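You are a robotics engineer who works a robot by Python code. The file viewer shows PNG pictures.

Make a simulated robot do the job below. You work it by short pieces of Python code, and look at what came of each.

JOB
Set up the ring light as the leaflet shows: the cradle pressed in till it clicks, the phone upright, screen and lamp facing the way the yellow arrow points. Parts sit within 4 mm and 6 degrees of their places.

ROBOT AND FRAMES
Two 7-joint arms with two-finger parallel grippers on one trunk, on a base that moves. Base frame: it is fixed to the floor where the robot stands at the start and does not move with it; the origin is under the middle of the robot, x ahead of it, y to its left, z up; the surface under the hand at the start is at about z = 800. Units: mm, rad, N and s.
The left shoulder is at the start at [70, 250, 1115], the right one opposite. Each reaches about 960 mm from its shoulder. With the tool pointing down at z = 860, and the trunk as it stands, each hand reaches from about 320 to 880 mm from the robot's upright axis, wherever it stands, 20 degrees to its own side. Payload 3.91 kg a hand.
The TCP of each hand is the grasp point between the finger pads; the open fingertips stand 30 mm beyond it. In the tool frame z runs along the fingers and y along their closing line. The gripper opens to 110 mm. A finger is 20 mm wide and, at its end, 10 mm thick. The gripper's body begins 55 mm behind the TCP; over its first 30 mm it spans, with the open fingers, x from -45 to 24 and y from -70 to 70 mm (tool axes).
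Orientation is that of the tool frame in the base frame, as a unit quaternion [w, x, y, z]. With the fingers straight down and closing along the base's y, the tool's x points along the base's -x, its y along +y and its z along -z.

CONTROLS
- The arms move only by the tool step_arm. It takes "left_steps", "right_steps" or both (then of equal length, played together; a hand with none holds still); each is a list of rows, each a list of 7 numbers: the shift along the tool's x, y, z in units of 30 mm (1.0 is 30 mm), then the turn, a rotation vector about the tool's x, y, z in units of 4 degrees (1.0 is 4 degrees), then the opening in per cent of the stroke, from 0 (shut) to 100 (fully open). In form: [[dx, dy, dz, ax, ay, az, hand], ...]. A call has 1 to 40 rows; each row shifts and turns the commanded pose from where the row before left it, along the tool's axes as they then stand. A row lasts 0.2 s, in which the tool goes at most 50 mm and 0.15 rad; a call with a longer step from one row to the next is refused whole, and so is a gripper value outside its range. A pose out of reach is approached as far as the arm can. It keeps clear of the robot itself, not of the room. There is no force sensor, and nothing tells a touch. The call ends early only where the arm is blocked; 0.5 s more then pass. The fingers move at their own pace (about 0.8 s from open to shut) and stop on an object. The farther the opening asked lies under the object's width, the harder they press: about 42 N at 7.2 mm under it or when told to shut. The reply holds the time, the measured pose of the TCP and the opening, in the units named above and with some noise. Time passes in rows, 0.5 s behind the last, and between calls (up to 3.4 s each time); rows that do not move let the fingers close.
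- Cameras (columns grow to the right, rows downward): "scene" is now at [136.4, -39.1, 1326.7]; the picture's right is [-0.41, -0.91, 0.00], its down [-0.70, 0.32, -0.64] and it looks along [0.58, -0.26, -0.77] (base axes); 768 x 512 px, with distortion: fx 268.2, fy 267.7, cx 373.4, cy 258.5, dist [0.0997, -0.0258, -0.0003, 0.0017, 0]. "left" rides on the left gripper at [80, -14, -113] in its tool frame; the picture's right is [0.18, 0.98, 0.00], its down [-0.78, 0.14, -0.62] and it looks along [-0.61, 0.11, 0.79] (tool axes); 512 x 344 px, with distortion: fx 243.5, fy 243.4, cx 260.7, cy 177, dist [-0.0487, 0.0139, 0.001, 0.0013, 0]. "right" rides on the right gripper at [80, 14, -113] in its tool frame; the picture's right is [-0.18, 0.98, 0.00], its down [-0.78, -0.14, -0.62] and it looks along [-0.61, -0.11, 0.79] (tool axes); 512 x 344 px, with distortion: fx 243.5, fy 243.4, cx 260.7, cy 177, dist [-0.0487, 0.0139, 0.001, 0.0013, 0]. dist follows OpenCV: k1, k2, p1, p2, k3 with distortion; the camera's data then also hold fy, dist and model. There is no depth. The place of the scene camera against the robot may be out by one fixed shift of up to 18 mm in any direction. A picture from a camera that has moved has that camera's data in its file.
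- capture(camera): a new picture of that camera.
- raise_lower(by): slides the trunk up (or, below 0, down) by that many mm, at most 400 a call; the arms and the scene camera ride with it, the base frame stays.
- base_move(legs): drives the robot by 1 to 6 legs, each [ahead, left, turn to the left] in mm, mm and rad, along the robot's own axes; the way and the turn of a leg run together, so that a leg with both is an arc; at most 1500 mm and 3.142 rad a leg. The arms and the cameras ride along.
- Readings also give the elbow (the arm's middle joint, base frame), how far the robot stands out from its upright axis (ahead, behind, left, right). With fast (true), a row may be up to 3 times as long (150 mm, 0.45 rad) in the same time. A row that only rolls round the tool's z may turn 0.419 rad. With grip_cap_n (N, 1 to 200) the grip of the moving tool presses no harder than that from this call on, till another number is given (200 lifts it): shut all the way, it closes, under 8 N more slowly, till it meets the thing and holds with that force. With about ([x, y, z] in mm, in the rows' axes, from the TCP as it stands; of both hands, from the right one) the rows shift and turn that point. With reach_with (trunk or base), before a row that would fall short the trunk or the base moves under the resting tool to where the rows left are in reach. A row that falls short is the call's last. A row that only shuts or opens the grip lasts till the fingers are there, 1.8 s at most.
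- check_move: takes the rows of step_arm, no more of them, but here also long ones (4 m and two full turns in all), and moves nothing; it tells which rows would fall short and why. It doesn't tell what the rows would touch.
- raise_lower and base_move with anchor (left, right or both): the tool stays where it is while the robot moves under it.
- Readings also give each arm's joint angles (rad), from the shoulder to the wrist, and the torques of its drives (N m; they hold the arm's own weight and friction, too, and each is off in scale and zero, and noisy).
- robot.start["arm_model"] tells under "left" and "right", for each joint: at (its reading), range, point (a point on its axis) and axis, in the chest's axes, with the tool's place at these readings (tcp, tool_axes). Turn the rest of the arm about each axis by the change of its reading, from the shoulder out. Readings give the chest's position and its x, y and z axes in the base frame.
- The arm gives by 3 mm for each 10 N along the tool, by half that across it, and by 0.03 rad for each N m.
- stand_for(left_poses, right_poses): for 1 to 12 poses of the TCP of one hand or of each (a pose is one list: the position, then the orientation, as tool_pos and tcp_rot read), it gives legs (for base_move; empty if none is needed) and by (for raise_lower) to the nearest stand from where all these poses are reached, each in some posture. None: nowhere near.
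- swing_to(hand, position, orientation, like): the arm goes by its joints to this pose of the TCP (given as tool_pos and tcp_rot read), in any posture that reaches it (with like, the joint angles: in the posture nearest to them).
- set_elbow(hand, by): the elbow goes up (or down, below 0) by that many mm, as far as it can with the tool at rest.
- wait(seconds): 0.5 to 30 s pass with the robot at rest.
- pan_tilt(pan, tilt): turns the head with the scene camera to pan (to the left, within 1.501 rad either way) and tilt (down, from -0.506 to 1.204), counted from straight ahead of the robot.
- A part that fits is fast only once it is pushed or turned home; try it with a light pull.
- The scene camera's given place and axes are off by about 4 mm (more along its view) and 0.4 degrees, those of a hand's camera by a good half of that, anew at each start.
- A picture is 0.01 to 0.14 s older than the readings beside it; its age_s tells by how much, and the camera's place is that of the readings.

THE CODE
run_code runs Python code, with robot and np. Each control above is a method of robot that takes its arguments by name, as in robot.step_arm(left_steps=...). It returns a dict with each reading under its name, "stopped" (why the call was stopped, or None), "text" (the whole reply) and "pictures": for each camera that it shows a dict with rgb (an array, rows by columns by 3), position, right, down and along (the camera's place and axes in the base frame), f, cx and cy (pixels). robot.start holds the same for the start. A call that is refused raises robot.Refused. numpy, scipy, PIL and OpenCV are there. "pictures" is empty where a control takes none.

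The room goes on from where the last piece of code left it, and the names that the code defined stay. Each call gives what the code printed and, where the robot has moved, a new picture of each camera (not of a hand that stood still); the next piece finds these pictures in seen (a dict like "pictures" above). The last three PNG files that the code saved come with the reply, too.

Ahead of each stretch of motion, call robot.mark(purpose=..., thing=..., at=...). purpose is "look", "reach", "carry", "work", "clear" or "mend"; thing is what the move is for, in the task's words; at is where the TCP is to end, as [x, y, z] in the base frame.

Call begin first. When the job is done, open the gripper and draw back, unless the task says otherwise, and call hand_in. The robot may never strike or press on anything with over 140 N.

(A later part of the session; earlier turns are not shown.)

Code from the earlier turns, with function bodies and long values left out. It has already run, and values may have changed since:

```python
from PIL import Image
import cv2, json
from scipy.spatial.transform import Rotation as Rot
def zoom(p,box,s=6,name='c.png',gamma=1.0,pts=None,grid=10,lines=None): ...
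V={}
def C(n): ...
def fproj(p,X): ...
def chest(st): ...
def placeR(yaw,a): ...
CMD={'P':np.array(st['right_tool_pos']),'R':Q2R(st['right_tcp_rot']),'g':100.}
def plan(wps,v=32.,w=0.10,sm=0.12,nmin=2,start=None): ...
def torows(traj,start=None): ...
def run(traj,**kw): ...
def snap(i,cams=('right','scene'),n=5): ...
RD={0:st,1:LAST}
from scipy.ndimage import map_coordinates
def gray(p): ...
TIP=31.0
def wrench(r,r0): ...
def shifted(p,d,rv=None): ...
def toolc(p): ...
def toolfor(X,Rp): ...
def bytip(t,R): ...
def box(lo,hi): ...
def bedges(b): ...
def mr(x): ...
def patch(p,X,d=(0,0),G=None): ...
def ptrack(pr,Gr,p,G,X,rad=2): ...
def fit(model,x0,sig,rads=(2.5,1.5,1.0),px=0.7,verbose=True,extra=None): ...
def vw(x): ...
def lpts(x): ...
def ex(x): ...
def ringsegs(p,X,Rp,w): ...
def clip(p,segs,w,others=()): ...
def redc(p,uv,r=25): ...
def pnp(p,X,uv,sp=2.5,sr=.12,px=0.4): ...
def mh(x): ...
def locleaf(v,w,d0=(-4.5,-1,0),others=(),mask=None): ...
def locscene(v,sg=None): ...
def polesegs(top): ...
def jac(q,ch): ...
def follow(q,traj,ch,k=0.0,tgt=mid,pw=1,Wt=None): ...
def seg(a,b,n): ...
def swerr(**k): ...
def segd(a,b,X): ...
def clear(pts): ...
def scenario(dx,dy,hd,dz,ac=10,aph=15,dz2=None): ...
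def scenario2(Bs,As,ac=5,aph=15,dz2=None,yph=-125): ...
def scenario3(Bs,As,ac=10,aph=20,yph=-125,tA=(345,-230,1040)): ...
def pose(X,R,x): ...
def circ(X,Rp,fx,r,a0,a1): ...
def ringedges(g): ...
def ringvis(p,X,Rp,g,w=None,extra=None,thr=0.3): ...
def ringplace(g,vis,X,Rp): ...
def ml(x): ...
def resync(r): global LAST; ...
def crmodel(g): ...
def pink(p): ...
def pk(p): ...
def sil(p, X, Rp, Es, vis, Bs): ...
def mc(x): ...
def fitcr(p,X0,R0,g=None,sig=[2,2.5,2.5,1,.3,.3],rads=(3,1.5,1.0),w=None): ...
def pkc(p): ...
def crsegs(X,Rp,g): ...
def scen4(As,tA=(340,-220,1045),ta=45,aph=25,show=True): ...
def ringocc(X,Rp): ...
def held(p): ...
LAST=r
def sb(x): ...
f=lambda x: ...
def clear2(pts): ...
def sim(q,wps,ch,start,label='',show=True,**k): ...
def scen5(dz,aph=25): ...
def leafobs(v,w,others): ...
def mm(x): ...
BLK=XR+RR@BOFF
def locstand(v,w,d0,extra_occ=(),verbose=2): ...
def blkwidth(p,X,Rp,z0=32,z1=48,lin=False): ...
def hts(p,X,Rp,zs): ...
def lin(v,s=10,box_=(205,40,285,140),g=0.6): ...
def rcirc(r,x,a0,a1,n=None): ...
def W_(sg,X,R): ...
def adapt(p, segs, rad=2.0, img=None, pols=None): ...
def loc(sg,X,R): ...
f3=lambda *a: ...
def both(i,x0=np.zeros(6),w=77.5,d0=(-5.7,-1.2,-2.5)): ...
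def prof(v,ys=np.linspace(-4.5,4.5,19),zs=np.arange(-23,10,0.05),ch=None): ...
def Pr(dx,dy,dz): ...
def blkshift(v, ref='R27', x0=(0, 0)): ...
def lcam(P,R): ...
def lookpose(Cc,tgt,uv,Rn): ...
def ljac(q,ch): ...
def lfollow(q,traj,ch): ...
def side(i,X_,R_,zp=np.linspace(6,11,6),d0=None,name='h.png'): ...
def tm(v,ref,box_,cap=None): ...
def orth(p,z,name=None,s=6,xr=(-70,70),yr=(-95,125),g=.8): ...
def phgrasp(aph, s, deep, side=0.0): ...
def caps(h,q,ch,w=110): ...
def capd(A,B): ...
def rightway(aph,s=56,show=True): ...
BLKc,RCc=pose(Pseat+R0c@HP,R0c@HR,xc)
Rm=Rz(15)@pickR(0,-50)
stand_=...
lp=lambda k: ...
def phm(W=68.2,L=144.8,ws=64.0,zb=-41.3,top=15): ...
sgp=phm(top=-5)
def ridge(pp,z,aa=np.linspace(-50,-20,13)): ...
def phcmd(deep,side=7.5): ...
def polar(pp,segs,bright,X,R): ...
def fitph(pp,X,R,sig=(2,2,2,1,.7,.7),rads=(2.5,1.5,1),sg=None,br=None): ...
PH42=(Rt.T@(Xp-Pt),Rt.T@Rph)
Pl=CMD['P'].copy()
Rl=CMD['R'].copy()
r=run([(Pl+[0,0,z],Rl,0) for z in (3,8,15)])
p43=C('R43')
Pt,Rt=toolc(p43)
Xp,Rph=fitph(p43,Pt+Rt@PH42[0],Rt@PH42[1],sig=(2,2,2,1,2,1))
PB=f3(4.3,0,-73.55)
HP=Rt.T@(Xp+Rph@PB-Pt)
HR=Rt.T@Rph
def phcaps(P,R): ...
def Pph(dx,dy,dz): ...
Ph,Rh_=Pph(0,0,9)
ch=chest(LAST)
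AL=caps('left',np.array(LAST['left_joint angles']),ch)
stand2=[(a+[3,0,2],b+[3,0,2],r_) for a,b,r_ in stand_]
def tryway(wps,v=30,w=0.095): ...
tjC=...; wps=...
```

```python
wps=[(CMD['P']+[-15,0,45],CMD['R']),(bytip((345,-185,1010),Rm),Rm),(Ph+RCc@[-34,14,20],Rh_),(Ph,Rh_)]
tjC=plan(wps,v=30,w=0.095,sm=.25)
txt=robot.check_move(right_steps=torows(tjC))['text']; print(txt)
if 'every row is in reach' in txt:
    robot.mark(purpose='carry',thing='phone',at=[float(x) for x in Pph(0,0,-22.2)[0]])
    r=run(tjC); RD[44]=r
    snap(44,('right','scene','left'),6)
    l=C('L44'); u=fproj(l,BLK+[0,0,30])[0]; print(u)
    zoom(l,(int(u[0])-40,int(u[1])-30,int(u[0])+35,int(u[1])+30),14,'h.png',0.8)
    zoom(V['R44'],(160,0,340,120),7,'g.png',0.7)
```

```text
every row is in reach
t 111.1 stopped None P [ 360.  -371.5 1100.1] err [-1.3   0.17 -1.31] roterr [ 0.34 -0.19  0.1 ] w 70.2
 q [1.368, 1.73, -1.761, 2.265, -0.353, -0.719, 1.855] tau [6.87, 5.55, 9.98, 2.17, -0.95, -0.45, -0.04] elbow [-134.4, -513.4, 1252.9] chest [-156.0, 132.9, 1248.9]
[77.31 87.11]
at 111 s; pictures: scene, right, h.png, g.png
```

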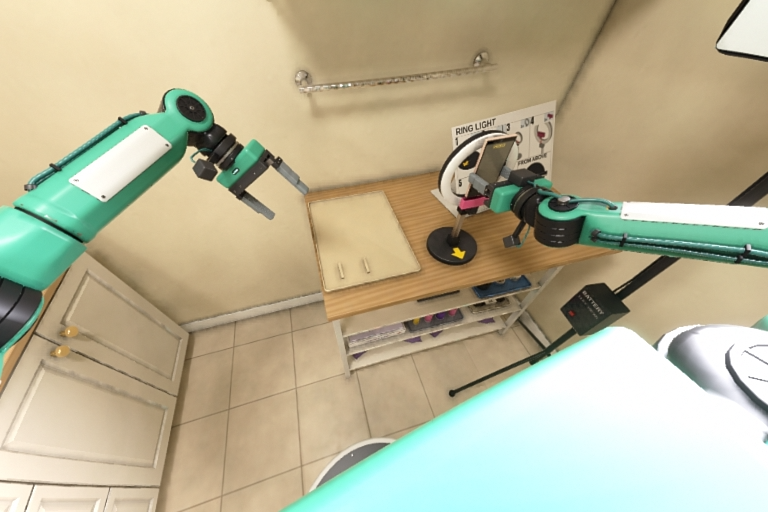

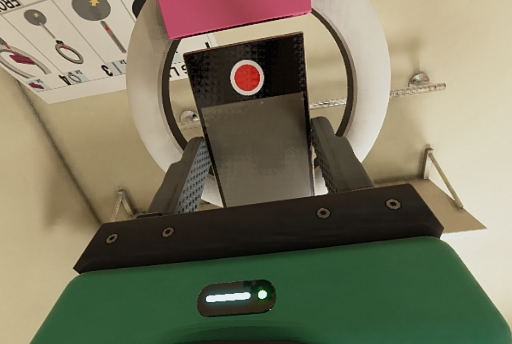

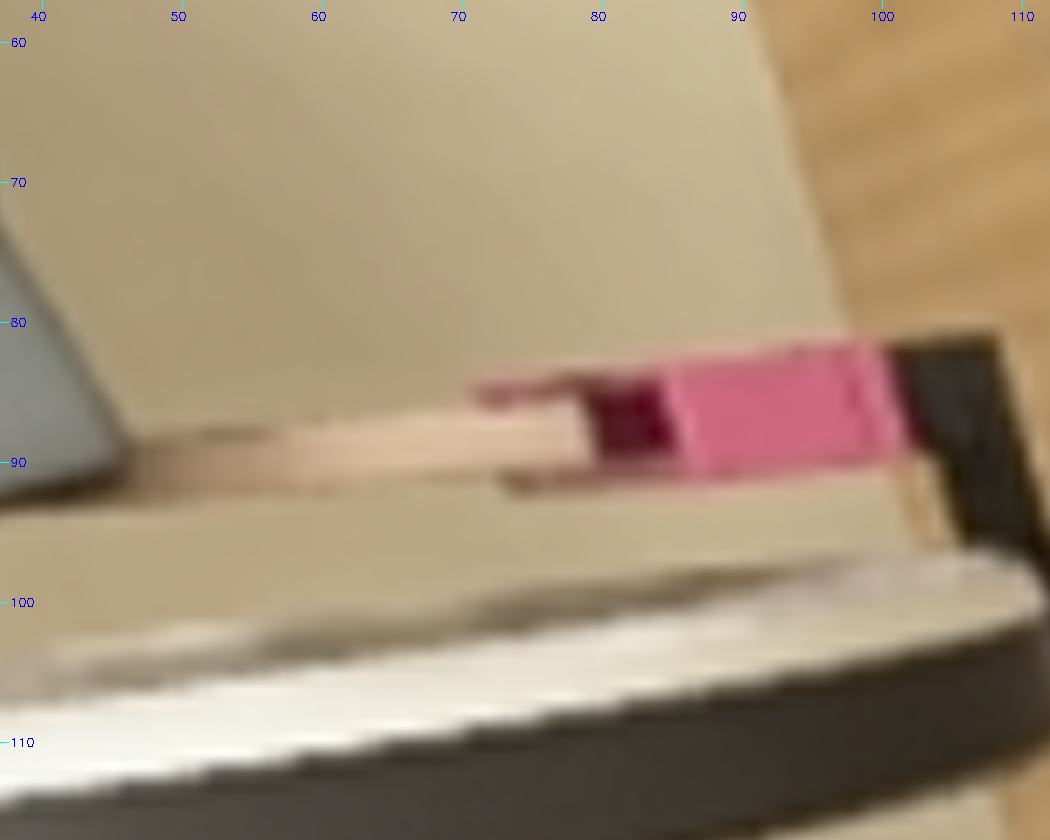

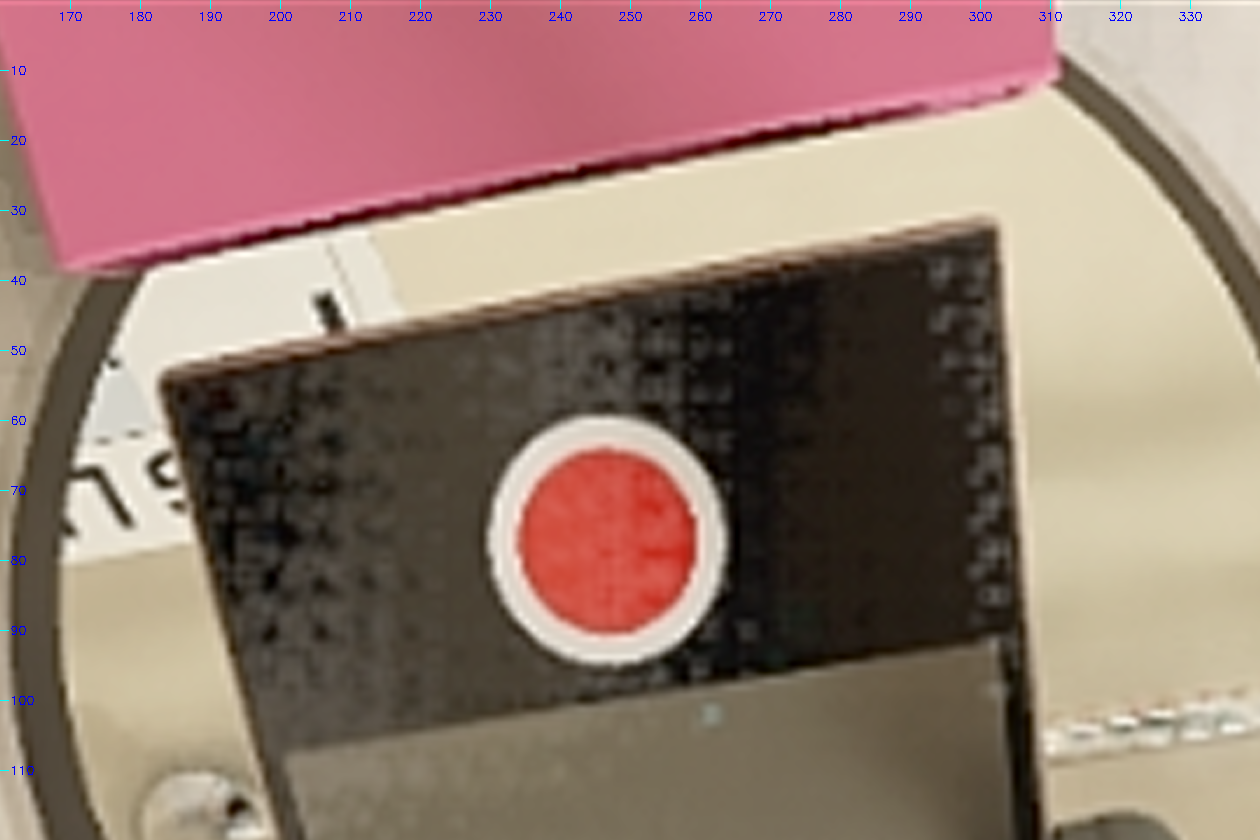

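```python
def phrel(i,gap,dl0=None,xc0=np.zeros(6),show=True):
    p=C('R%d'%i); Pt,Rt=toolc(p); Xb=Pt+Rt@HP; Rb=Rt@HR     # phone bottom centre by the in-hand pose
    sgP=[(f3(-3.9,-35.2,2),f3(-3.9,-35.2,28)),(f3(-3.9,35.2,2),f3(-3.9,35.2,28))]; brp=[(0,-1,0),(0,1,0)]
    if gap<0: sgP=[(f3(-3.9,-35.2,3-gap),f3(-3.9,-35.2,38)),(f3(-3.9,35.2,3-gap),f3(-3.9,35.2,38))]
    xw=fit(lambda x:[(p,W_([(a+[0,x[0]+np.sign(a[1])*x[1]/2,0],b+[0,x[0]+np.sign(a[1])*x[1]/2,0]) for a,b in sgP],Xb,Rb),gray(p),polar(p,sgP,brp,Xb,Rb))],np.zeros(2),[1,1],rads=(1.5,1),px=.4,verbose=2)
    print('phone side shift, extra width',xw)
    Xb=Xb+Rb@[0,xw[0],0]
    X0=Xb+Rb@[0,0,-26.7-gap]; R0_=Rb
    sC=[(f3(-7.15,-38.8,9),f3(-7.15,-38.8,25.5)),(f3(-7.15,38.8,20),f3(-7.15,38.8,26)),(f3(-7.15,-37,26.7),f3(-7.15,37,26.7))]
    return p,Xb,Rb,X0,R0_
p44,Xb,Rb,X0,R0_=phrel(44,9)
sC=[(f3(-7.15,-38.8,9),f3(-7.15,-38.8,26.7)),(f3(-7.15,38.8,20),f3(-7.15,38.8,26.7)),(f3(-7.15,-38.8,26.7),f3(-7.15,38.8,26.7)),(f3(7.15,-38.8,26.7),f3(7.15,38.8,26.7))]
pb=bedges(box((-3.9,-35.2,0),(4.1,35.2,30)))
zoom(p44,(150,0,330,110),8,'g.png',0.7,lines=[fproj(p44,list(s_)) for s_ in W_(sC,X0,R0_)+W_(pb,Xb,Rb)])
zoom(p44,(155,15,205,70),18,'e.png',0.7); zoom(p44,(280,0,330,55),18,'f.png',0.7)
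```

```text
x [ 0.71 -0.04] 
sd [0.03 0.06]
  res [0.02, 0.0]
phone side shift, extra width [ 0.71 -0.04]
at 111 s; pictures: g.png, e.png, f.png
```

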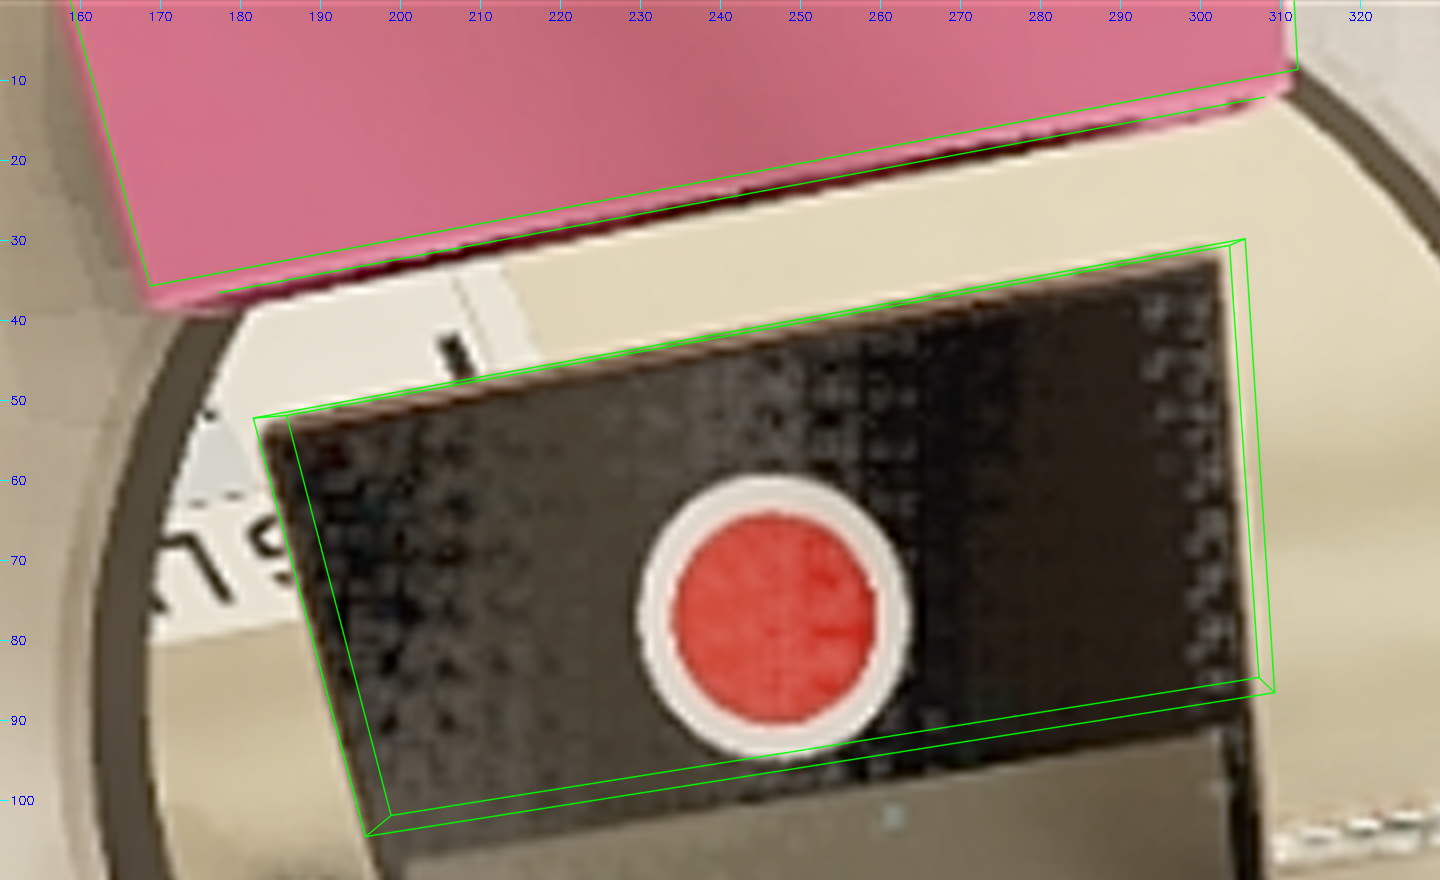

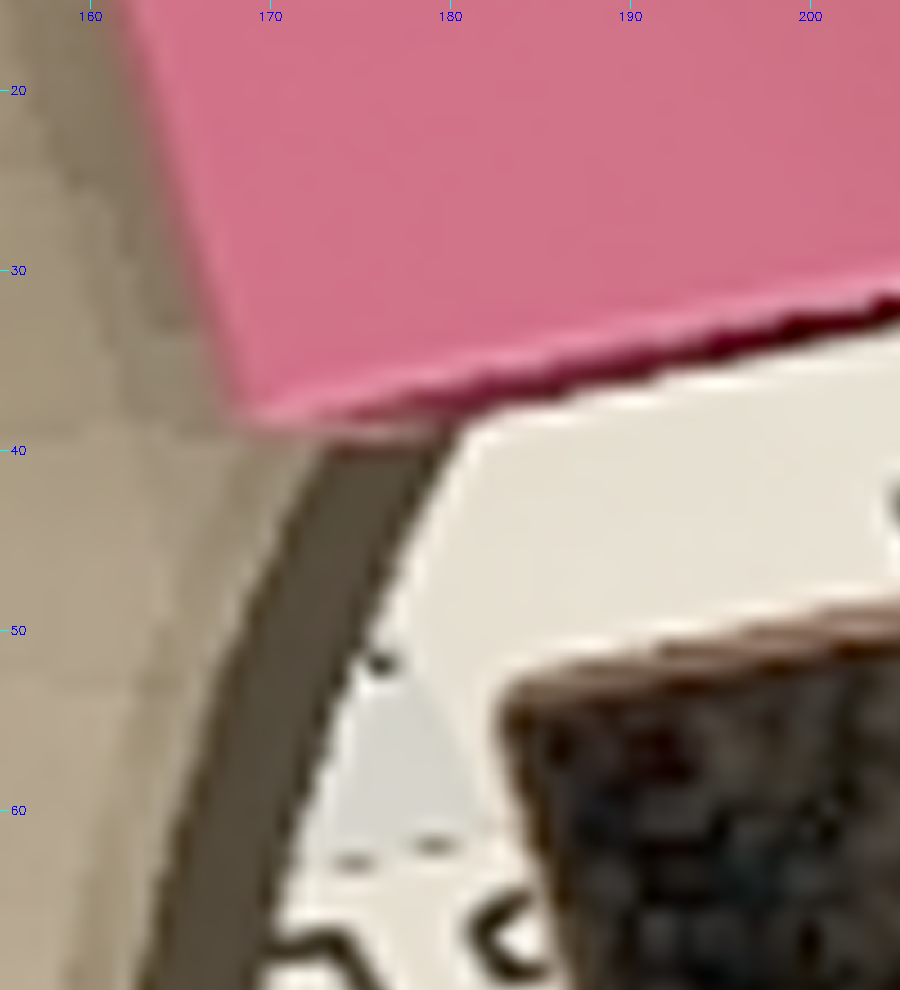

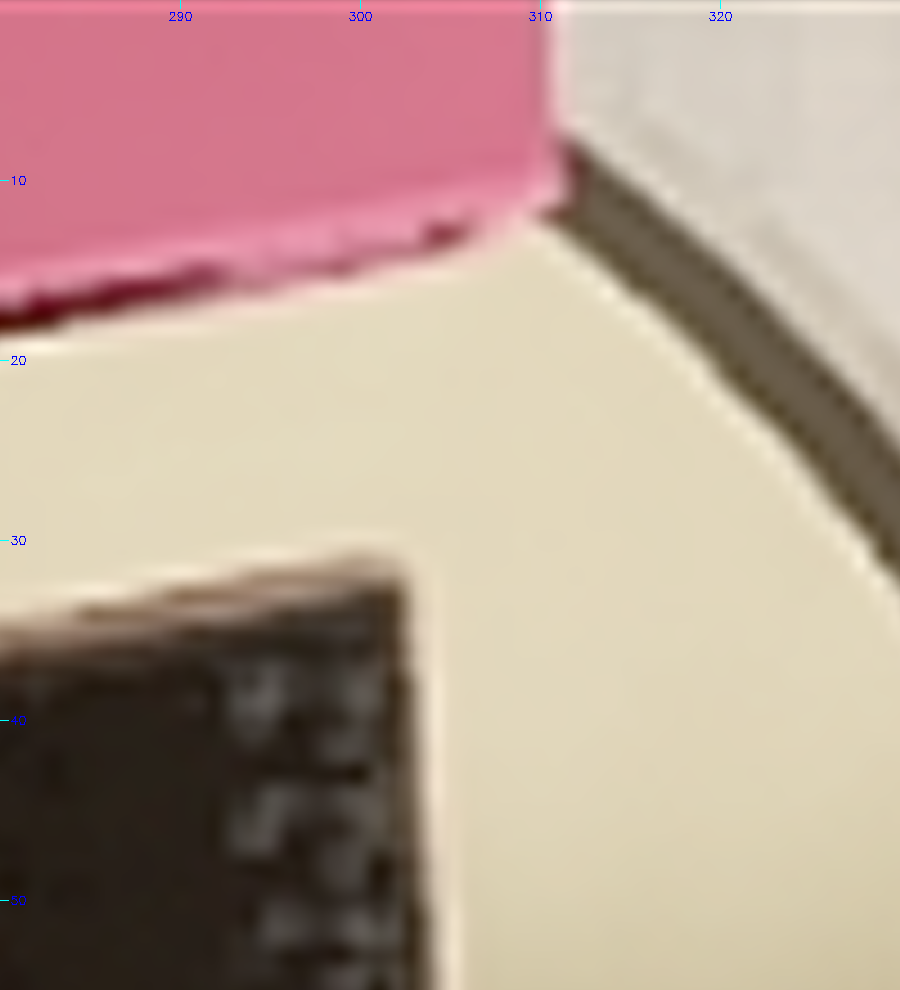

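```python
def phrel(i,gap):
    p=C('R%d'%i); Pt,Rt=toolc(p); Xb=Pt+Rt@HP; Rb=Rt@HR
    print('dot shift',tm('R%d'%i,'R43',(228,58,266,96)))
    X0=Xb+Rb@[0,0,-26.7-gap]
    sC=[(f3(-7.15,-38.8,10),f3(-7.15,-38.8,25.5)),(f3(-7.15,38.8,21),f3(-7.15,38.8,25.5))]; sT=[(f3(7.15,-28,26.7),f3(7.15,28,26.7))]
    x=fit(lambda x:[(p,W_(sC,*pose(X0,Rb,x)),pkc(p),polar(p,sC,[(0,1,0),(0,-1,0)],X0,Rb)),(p,W_(sT,*pose(X0,Rb,x)),gray(p),polar(p,sT,[(0,0,1)],X0,Rb))],np.zeros(6),[1.5,2,2,1,.3,.5],rads=(2.5,1.5,1),px=.4,verbose=2)
    Xc,Rc=pose(X0,Rb,x); print('phone bottom rel. cradle top',Rc.T@(Xb-Xc)-[0,0,26.7],np.degrees(Rot.from_matrix(Rc.T@Rb).as_rotvec()))
    return p,Xb,Rb,Xc,Rc
p44,Xb,Rb,Xc,Rc=phrel(44,8)
def sideph(i,Xc,Rc,gap,name='h.png'):
    l=C('L%d'%i)
    sS=[(f3(-7.15,38.8,2),f3(-7.15,38.8,25)),(f3(7.15,38.8,2),f3(7.15,38.8,25)),(f3(-7.15,-36,26.7),f3(-7.15,0,26.7)),(f3(7.15,-36,26.7),f3(7.15,0,26.7)),(f3(-5,38.8,0),f3(5,38.8,0))]
    br=[(1,0,0),(-1,0,0),(1,0,0),(-1,0,0),(0,0,1)]
    d=fit(lambda x:[(shifted(l,x),W_(sS[:2]+sS[4:],Xc,Rc),pkc(l),polar(l,sS[:2]+sS[4:],br[:2]+br[4:],Xc,Rc))],np.zeros(3),[5]*3,rads=(4,2,1),verbose=2); l2=shifted(l,d)
    print('cam rel',Rc.T@(l2['position']-Xc))
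    xs=np.arange(-12,12,.05); im=np.full((700,1400,3),255,np.uint8)
    rows=[('cradle end',38.8,np.linspace(6,22,9),(200,0,120)),('slot',35.2,np.linspace(28,26.7+max(gap,4)-1.5,5),(0,0,0)),('phone low',35.2,26.7+gap+np.linspace(2,8,7),(255,0,0)),('phone mid',35.2,26.7+gap+np.linspace(20,32,9),(0,0,255))]
    for nm,y,zz,c in rows:
        Q=np.array([[Xc+Rc@[x,y,z] for z in zz] for x in xs]); u=fproj(l2,Q.reshape(-1,3))
        for G,th in ((gray(l2),1),(pkc(l2)*1.5+20,2)):
            g=map_coordinates(G,[u[:,1],u[:,0]],order=3).reshape(len(xs),-1).mean(1)
            cv2.polylines(im,[np.c_[(xs+12)/24*1400,700-g/255*700].astype(np.int32)],False,c,th,cv2.LINE_AA)
    for b in range(-12,12): cv2.line(im,(int((b+12)/24*1400),0),(int((b+12)/24*1400),700),(225,225,225),1); cv2.putText(im,str(b),(int((b+12)/24*1400),20),0,.5,(0,0,0))
    Image.fromarray(im).save('e.png')
    zoom(l2,(40,70,115,110),18,name,0.8,lines=[fproj(l2,list(s_)) for s_ in W_(sS,Xc,Rc)]); return l2
l44=sideph(44,Xc,Rc,8)
```

```text
dot shift [-0.04  0.06]
x [-0.25 -0.1   0.05 -0.33 -0.03  0.01] 
sd [0.27 0.08 0.05 0.09 0.3  0.5 ]
  res [-0.0, 0.0]
  res [-0.0]
phone bottom rel. cradle top [ 0.26 -0.1   7.95] [ 0.33  0.03 -0.01]
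x [ 0.73 -0.93 -0.02] 
sd [0.72 4.64 1.9 ]
  res [-0.12, 0.11, -0.0]
cam rel [ -8.19 562.   192.26]
at 111 s; pictures: e.png, h.png
```

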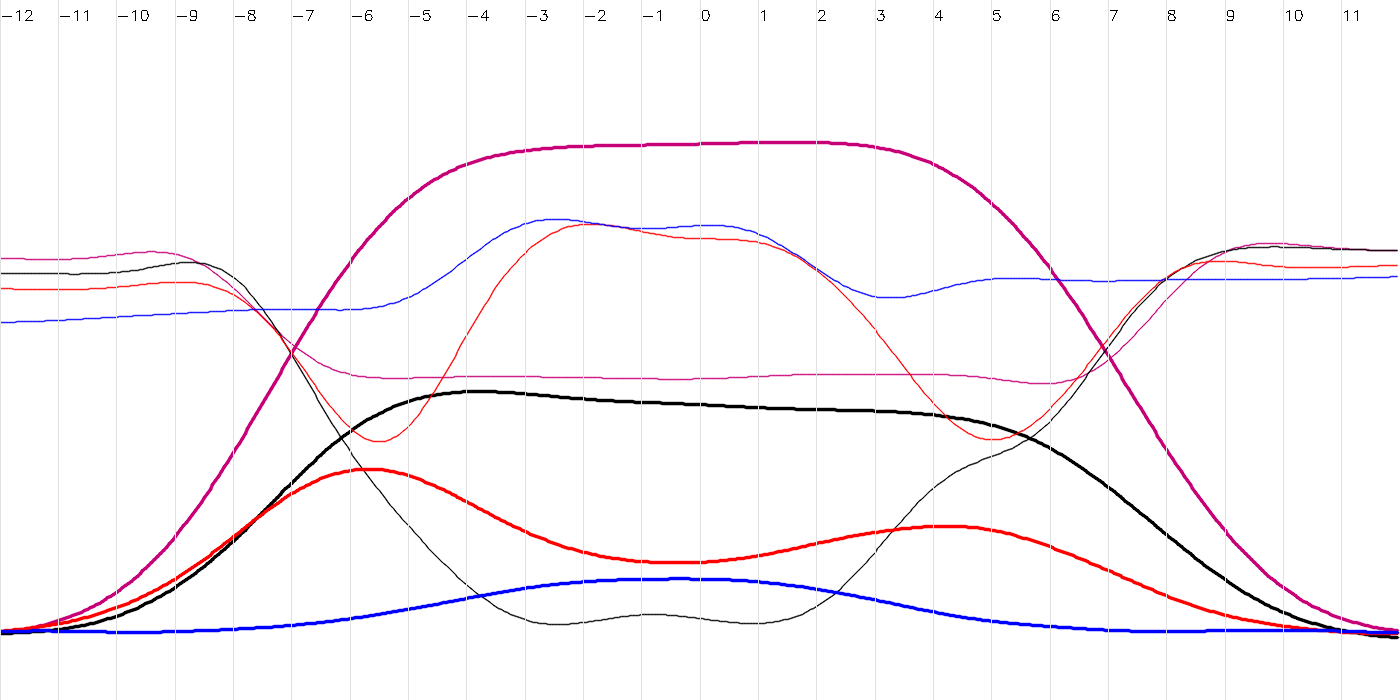

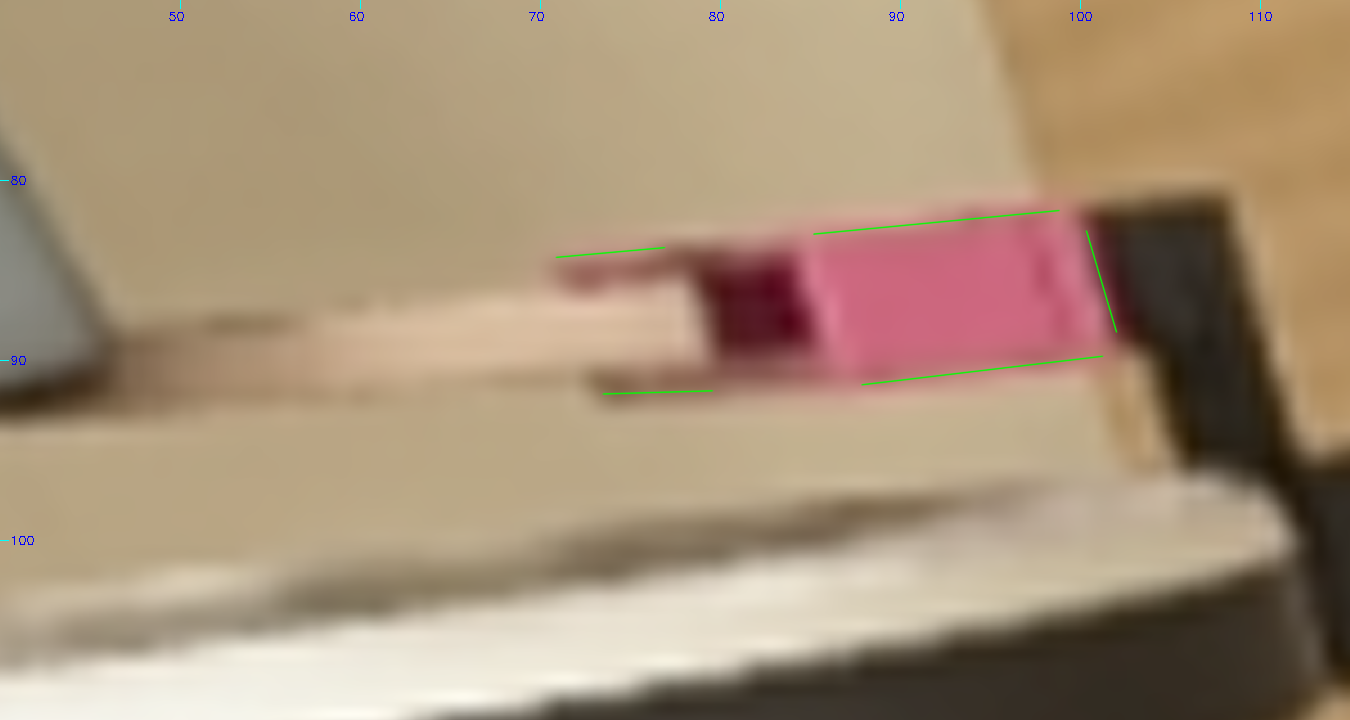

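```python
Rz_=Rot.from_rotvec(RCc[:,0]*np.radians(-0.3)).as_matrix(); RCp=Rz_@RCc
def Pph(dx,dy,dz): return toolfor(BLKc+RCc@[dx,dy,26.7+dz],RCp)
r=run([Pph(0.15,-0.1,6.5)+(0,),Pph(0.35,-0.25,4)+(0,),Pph(0.35,-0.25,2.8)+(0,)]); RD[45]=r; print(wrench(r,RD[44]))
snap(45,('right','left'),6)
p45=C('R45'); zoom(p45,(150,0,330,110),8,'g.png',0.7)
def phrel(i,gap):
    p=C('R%d'%i); Pt,Rt=toolc(p); Xb=Pt+Rt@HP; Rb=Rt@HR
    print('dot shift',tm('R%d'%i,'R43',(228,64,266,96)))
    X0=Xb+Rb@[0,0,-26.7-gap]
    sC=[(f3(-7.15,-38.8,8),f3(-7.15,-38.8,25.5)),(f3(-7.15,38.8,17),f3(-7.15,38.8,25.5)),(f3(-7.15,-33,26.7),f3(-7.15,33,26.7))]
    x=fit(lambda x:[(p,W_(sC,*pose(X0,Rb,x)),pkc(p),polar(p,sC,[(0,1,0),(0,-1,0),(0,0,-1)],X0,Rb))],np.zeros(6),[1.5,2,2,1,.3,.5],rads=(3,1.5,1),px=.4,verbose=2)
    Xc,Rc=pose(X0,Rb,x); print('phone bottom rel. cradle top',Rc.T@(Xb-Xc)-[0,0,26.7],np.degrees(Rot.from_matrix(Rc.T@Rb).as_rotvec()))
    return p,Xb,Rb,Xc,Rc
p45,Xb,Rb,Xc,Rc=phrel(45,1.7)
l45=sideph(45,Xc,Rc,1.7)
```

```text
t 112.0 stopped None P [ 361.3 -371.2 1093.4] err [-0.37  0.46 -1.81] roterr [-0.03 -0.35 -0.01] w 70.2
 q [1.36, 1.721, -1.777, 2.26, -0.389, -0.733, 1.873] tau [7.23, 5.83, 9.59, 1.75, -1.02, -0.5, -0.01] elbow [-129.8, -511.9, 1252.3] chest [-155.9, 132.9, 1248.8]
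[ 0.09  1.16  1.21 -0.07  0.55 -0.23]
dot shift [-0.03  0.01]
x [-0.44  0.18  0.6   0.28 -0.01 -0.02] 
sd [0.2  0.05 0.04 0.06 0.29 0.5 ]
  res [-0.0, 0.0, -0.0]
phone bottom rel. cradle top [ 0.45 -0.04  1.1 ] [-0.28  0.01  0.02]
x [-1.1  -0.97  0.67] 
sd [0.72 4.66 1.9 ]
  res [-0.12, 0.12, 0.01]
cam rel [ -7.11 561.13 191.94]
at 112 s; pictures: scene, right, g.png, e.png, h.png
```

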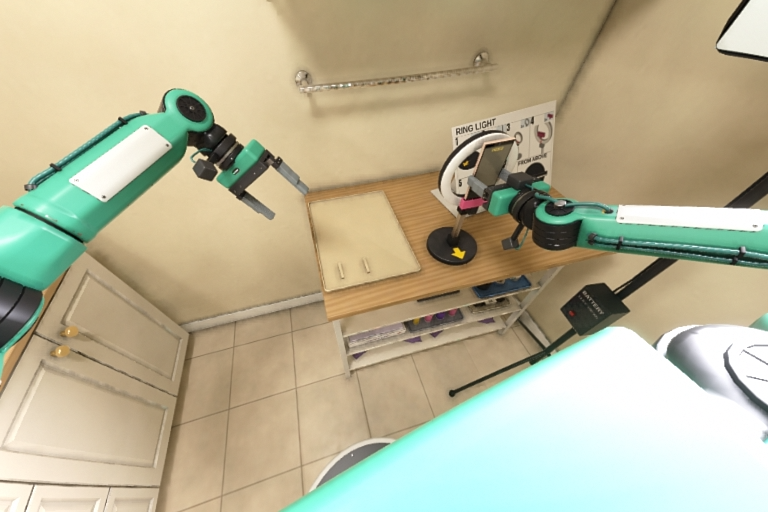

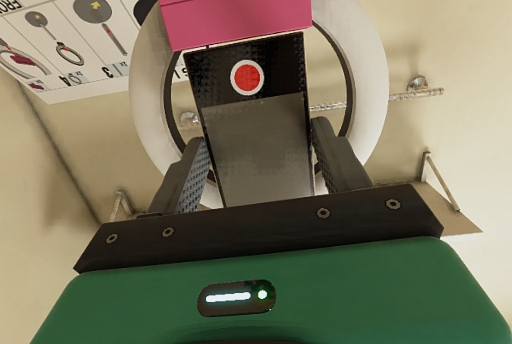

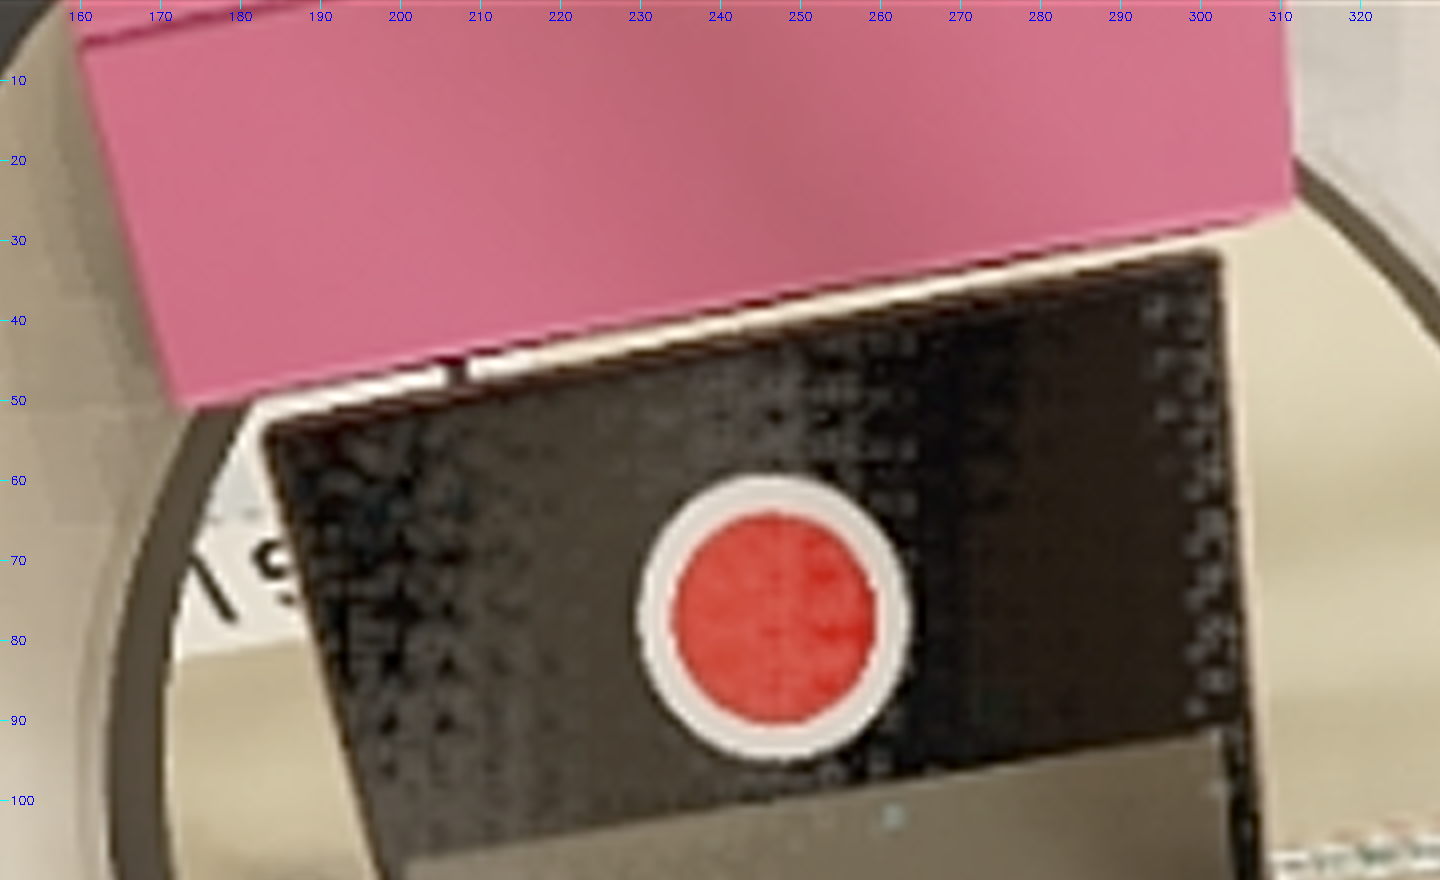

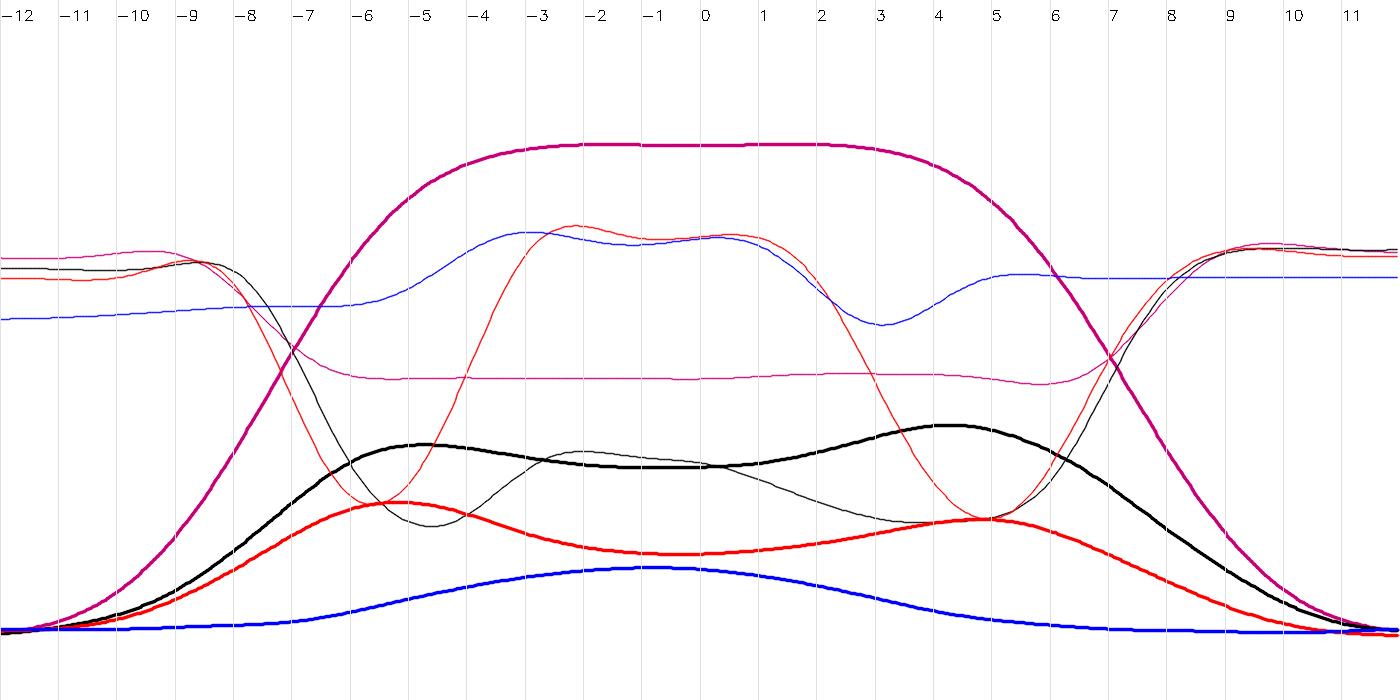

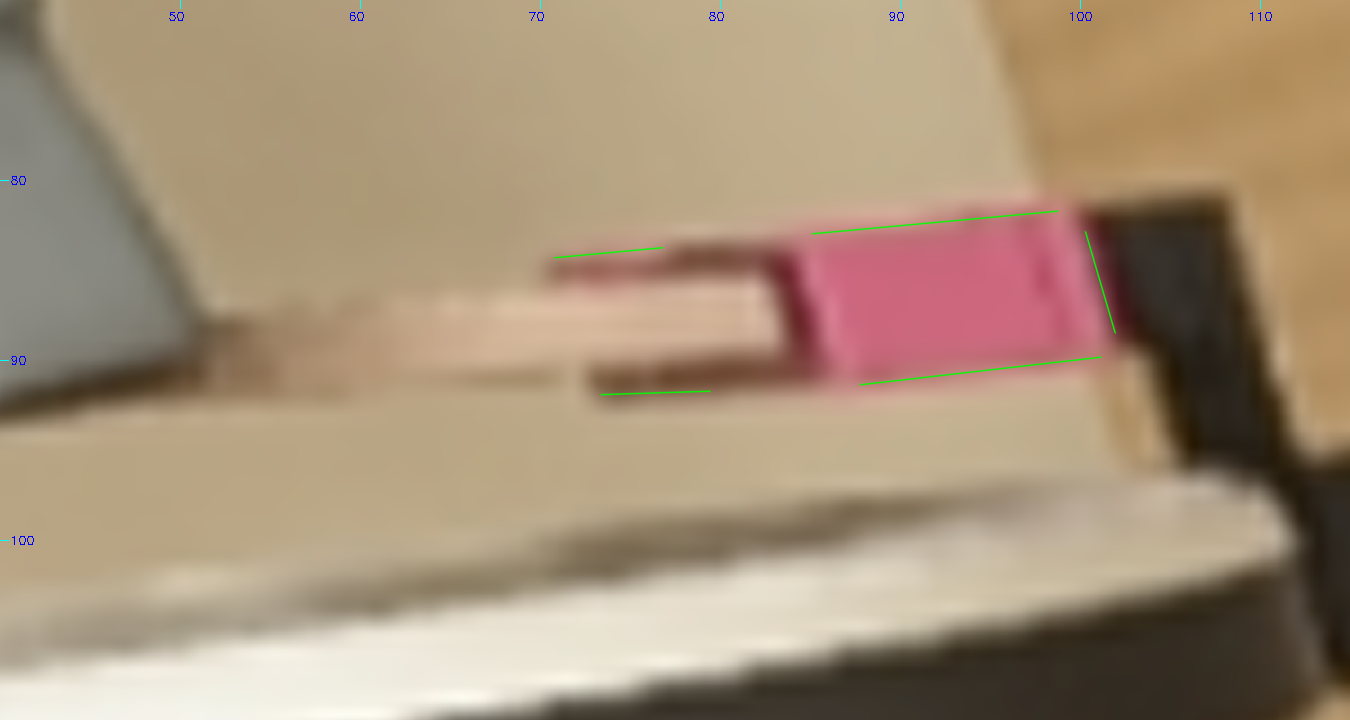

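```python
r=run([Pph(0.85,-0.25,2.5)+(0,),Pph(0.9,-0.25,1.0)+(0,),Pph(0.9,-0.25,-1.5)+(0,)]); RD[46]=r; print(wrench(r,RD[45]))
snap(46,('right','left'),5)
zoom(V['R46'],(150,0,330,110),8,'g.png',0.7)
p46,Xb,Rb,Xc,Rc=phrel(46,-2.5)
zoom(V['L46'],(40,70,115,110),18,'h.png',0.8)
```

```text
t 112.9 stopped None P [ 361.3 -371.6 1089.2] err [-0.92  0.15 -1.71] roterr [-0.04 -0.43 -0.  ] w 70.2
 q [1.356, 1.714, -1.785, 2.253, -0.407, -0.738, 1.888] tau [7.05, 5.13, 9.53, 1.93, -0.94, -0.54, -0.06] elbow [-128.7, -517.2, 1253.6] chest [-155.9, 132.9, 1248.8]
[-1.42 -1.65  0.39  0.12 -0.16  0.45]
dot shift [-0.03  0.02]
x [-1.19 -0.16  0.5   0.26  0.01 -0.03] 
sd [0.21 0.05 0.04 0.06 0.29 0.5 ]
  res [-0.0, 0.0, 0.0]
phone bottom rel. cradle top [ 1.18  0.26 -3.01] [-0.26 -0.01  0.03]
at 113 s; pictures: scene, right, g.png, h.png
```

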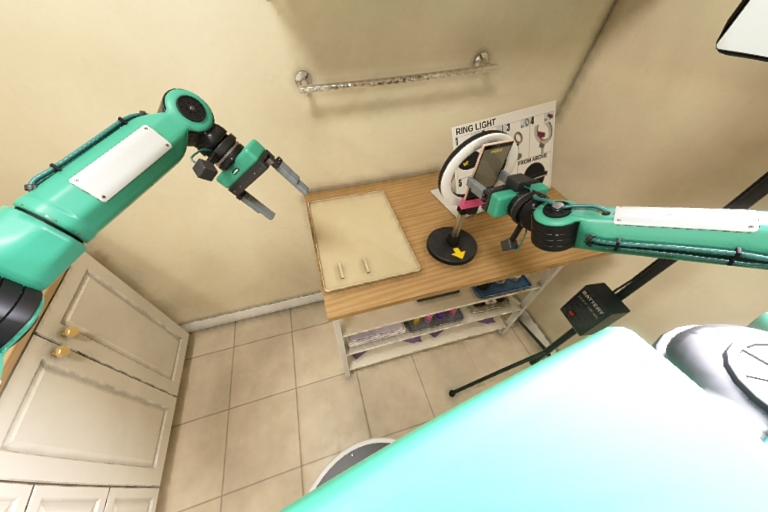

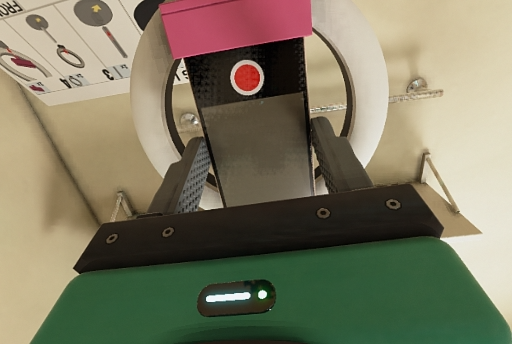

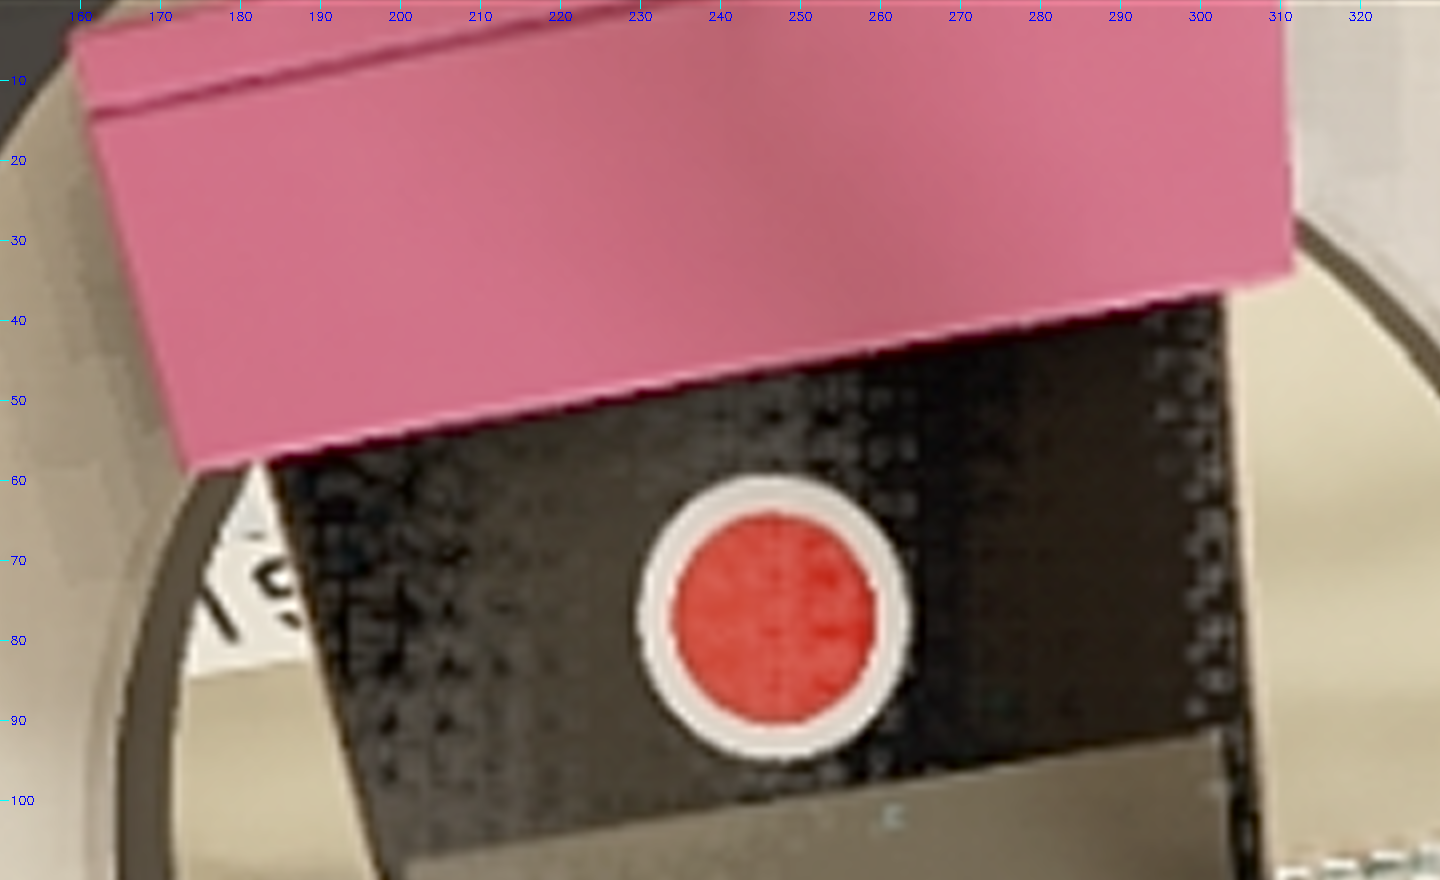

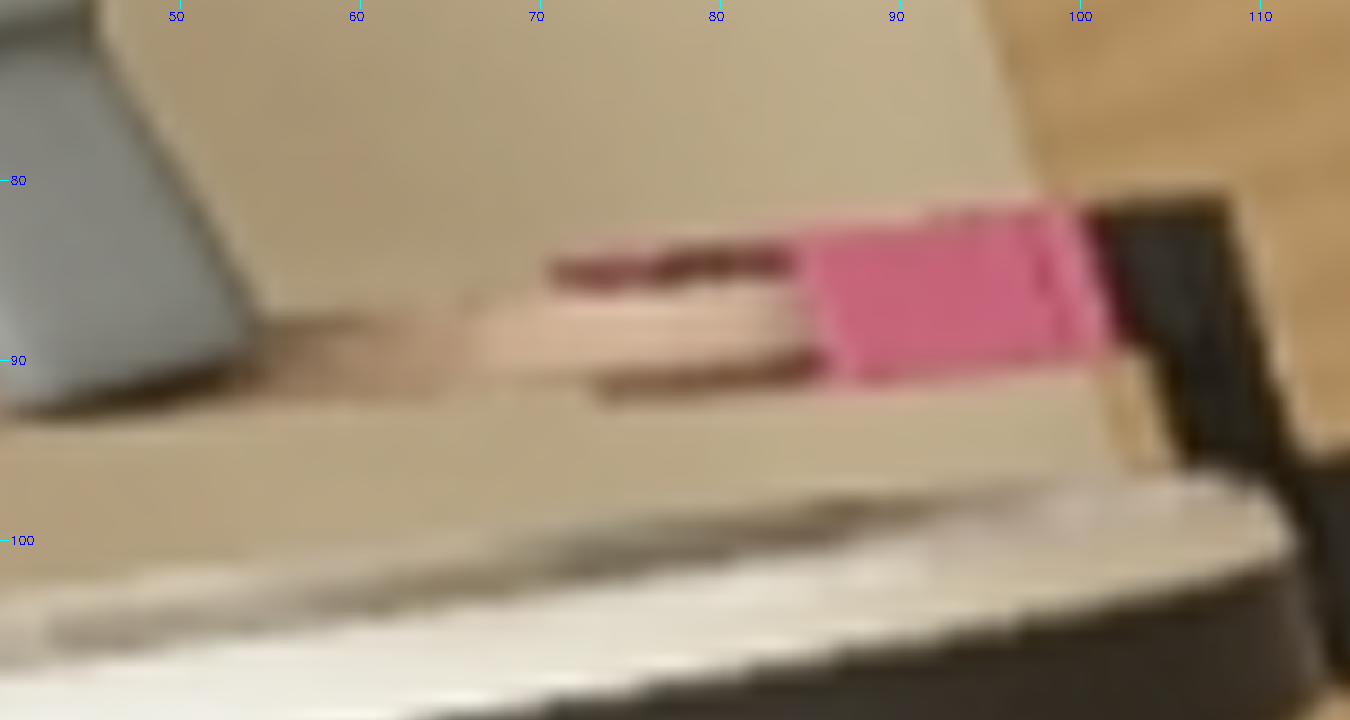

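```python
r=run([Pph(0.7,-0.45,z)+(0,) for z in (-5,-10,-15,-19,-21.5,-23.2)]); RD[47]=r; print(wrench(r,RD[46]))
snap(47,('right','left','scene'),5)
zoom(V['R47'],(150,10,340,150),7,'g.png',0.7)
p=C('R47'); Pt,Rt=toolc(p); Xb=Pt+Rt@HP; Rb=Rt@HR
print('screen edge shift',tm('R47','R46',(196,100,310,125)))
X0=Xb+Rb@[-1,0,-4.5]
sC=[(f3(-7.15,-38.8,2),f3(-7.15,-38.8,25.5)),(f3(-7.15,38.8,2),f3(-7.15,38.8,25.5)),(f3(-7.15,-33,26.7),f3(-7.15,33,26.7)),(f3(-7.15,-36,0),f3(-7.15,-14,0)),(f3(-7.15,14,0),f3(-7.15,36,0))]
x=fit(lambda x:[(p,W_(sC[:3],*pose(X0,Rb,x)),pkc(p),polar(p,sC[:3],[(0,1,0),(0,-1,0),(0,0,-1)],X0,Rb))],np.zeros(6),[1.5,2,2,1,.5,.5],rads=(3,1.5,1),px=.4,verbose=2)
Xc,Rc=pose(X0,Rb,x); print('phone bottom rel. cradle origin',Rc.T@(Xb-Xc),np.degrees(Rot.from_matrix(Rc.T@Rb).as_rotvec()))
zoom(V['L47'],(20,55,130,125),12,'h.png',0.8)
```

```text
t 114.5 stopped None P [ 362.8 -370.2 1069. ] err [ 0.78  1.78 -0.21] roterr [-0.04 -0.59  0.16] w 70.2
 q [1.332, 1.689, -1.824, 2.229, -0.499, -0.761, 1.967] tau [5.63, 5.51, 7.34, 1.58, -0.61, -0.21, -0.03] elbow [-119.1, -514.8, 1252.1] chest [-156.4, 133.3, 1248.9]
[ 1.74  1.27  4.11 -0.09  0.41 -0.42]
screen edge shift [0.03 0.09]
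x [-0.48  0.61 -0.07 -0.05 -0.86  0.02] 
sd [0.25 0.04 0.09 0.08 0.8  0.49]
  res [0.02, -0.01, -0.0]
phone bottom rel. cradle origin [ 1.55 -0.62  4.54] [ 0.05  0.86 -0.02]
at 114 s; pictures: scene, right, g.png, h.png
```

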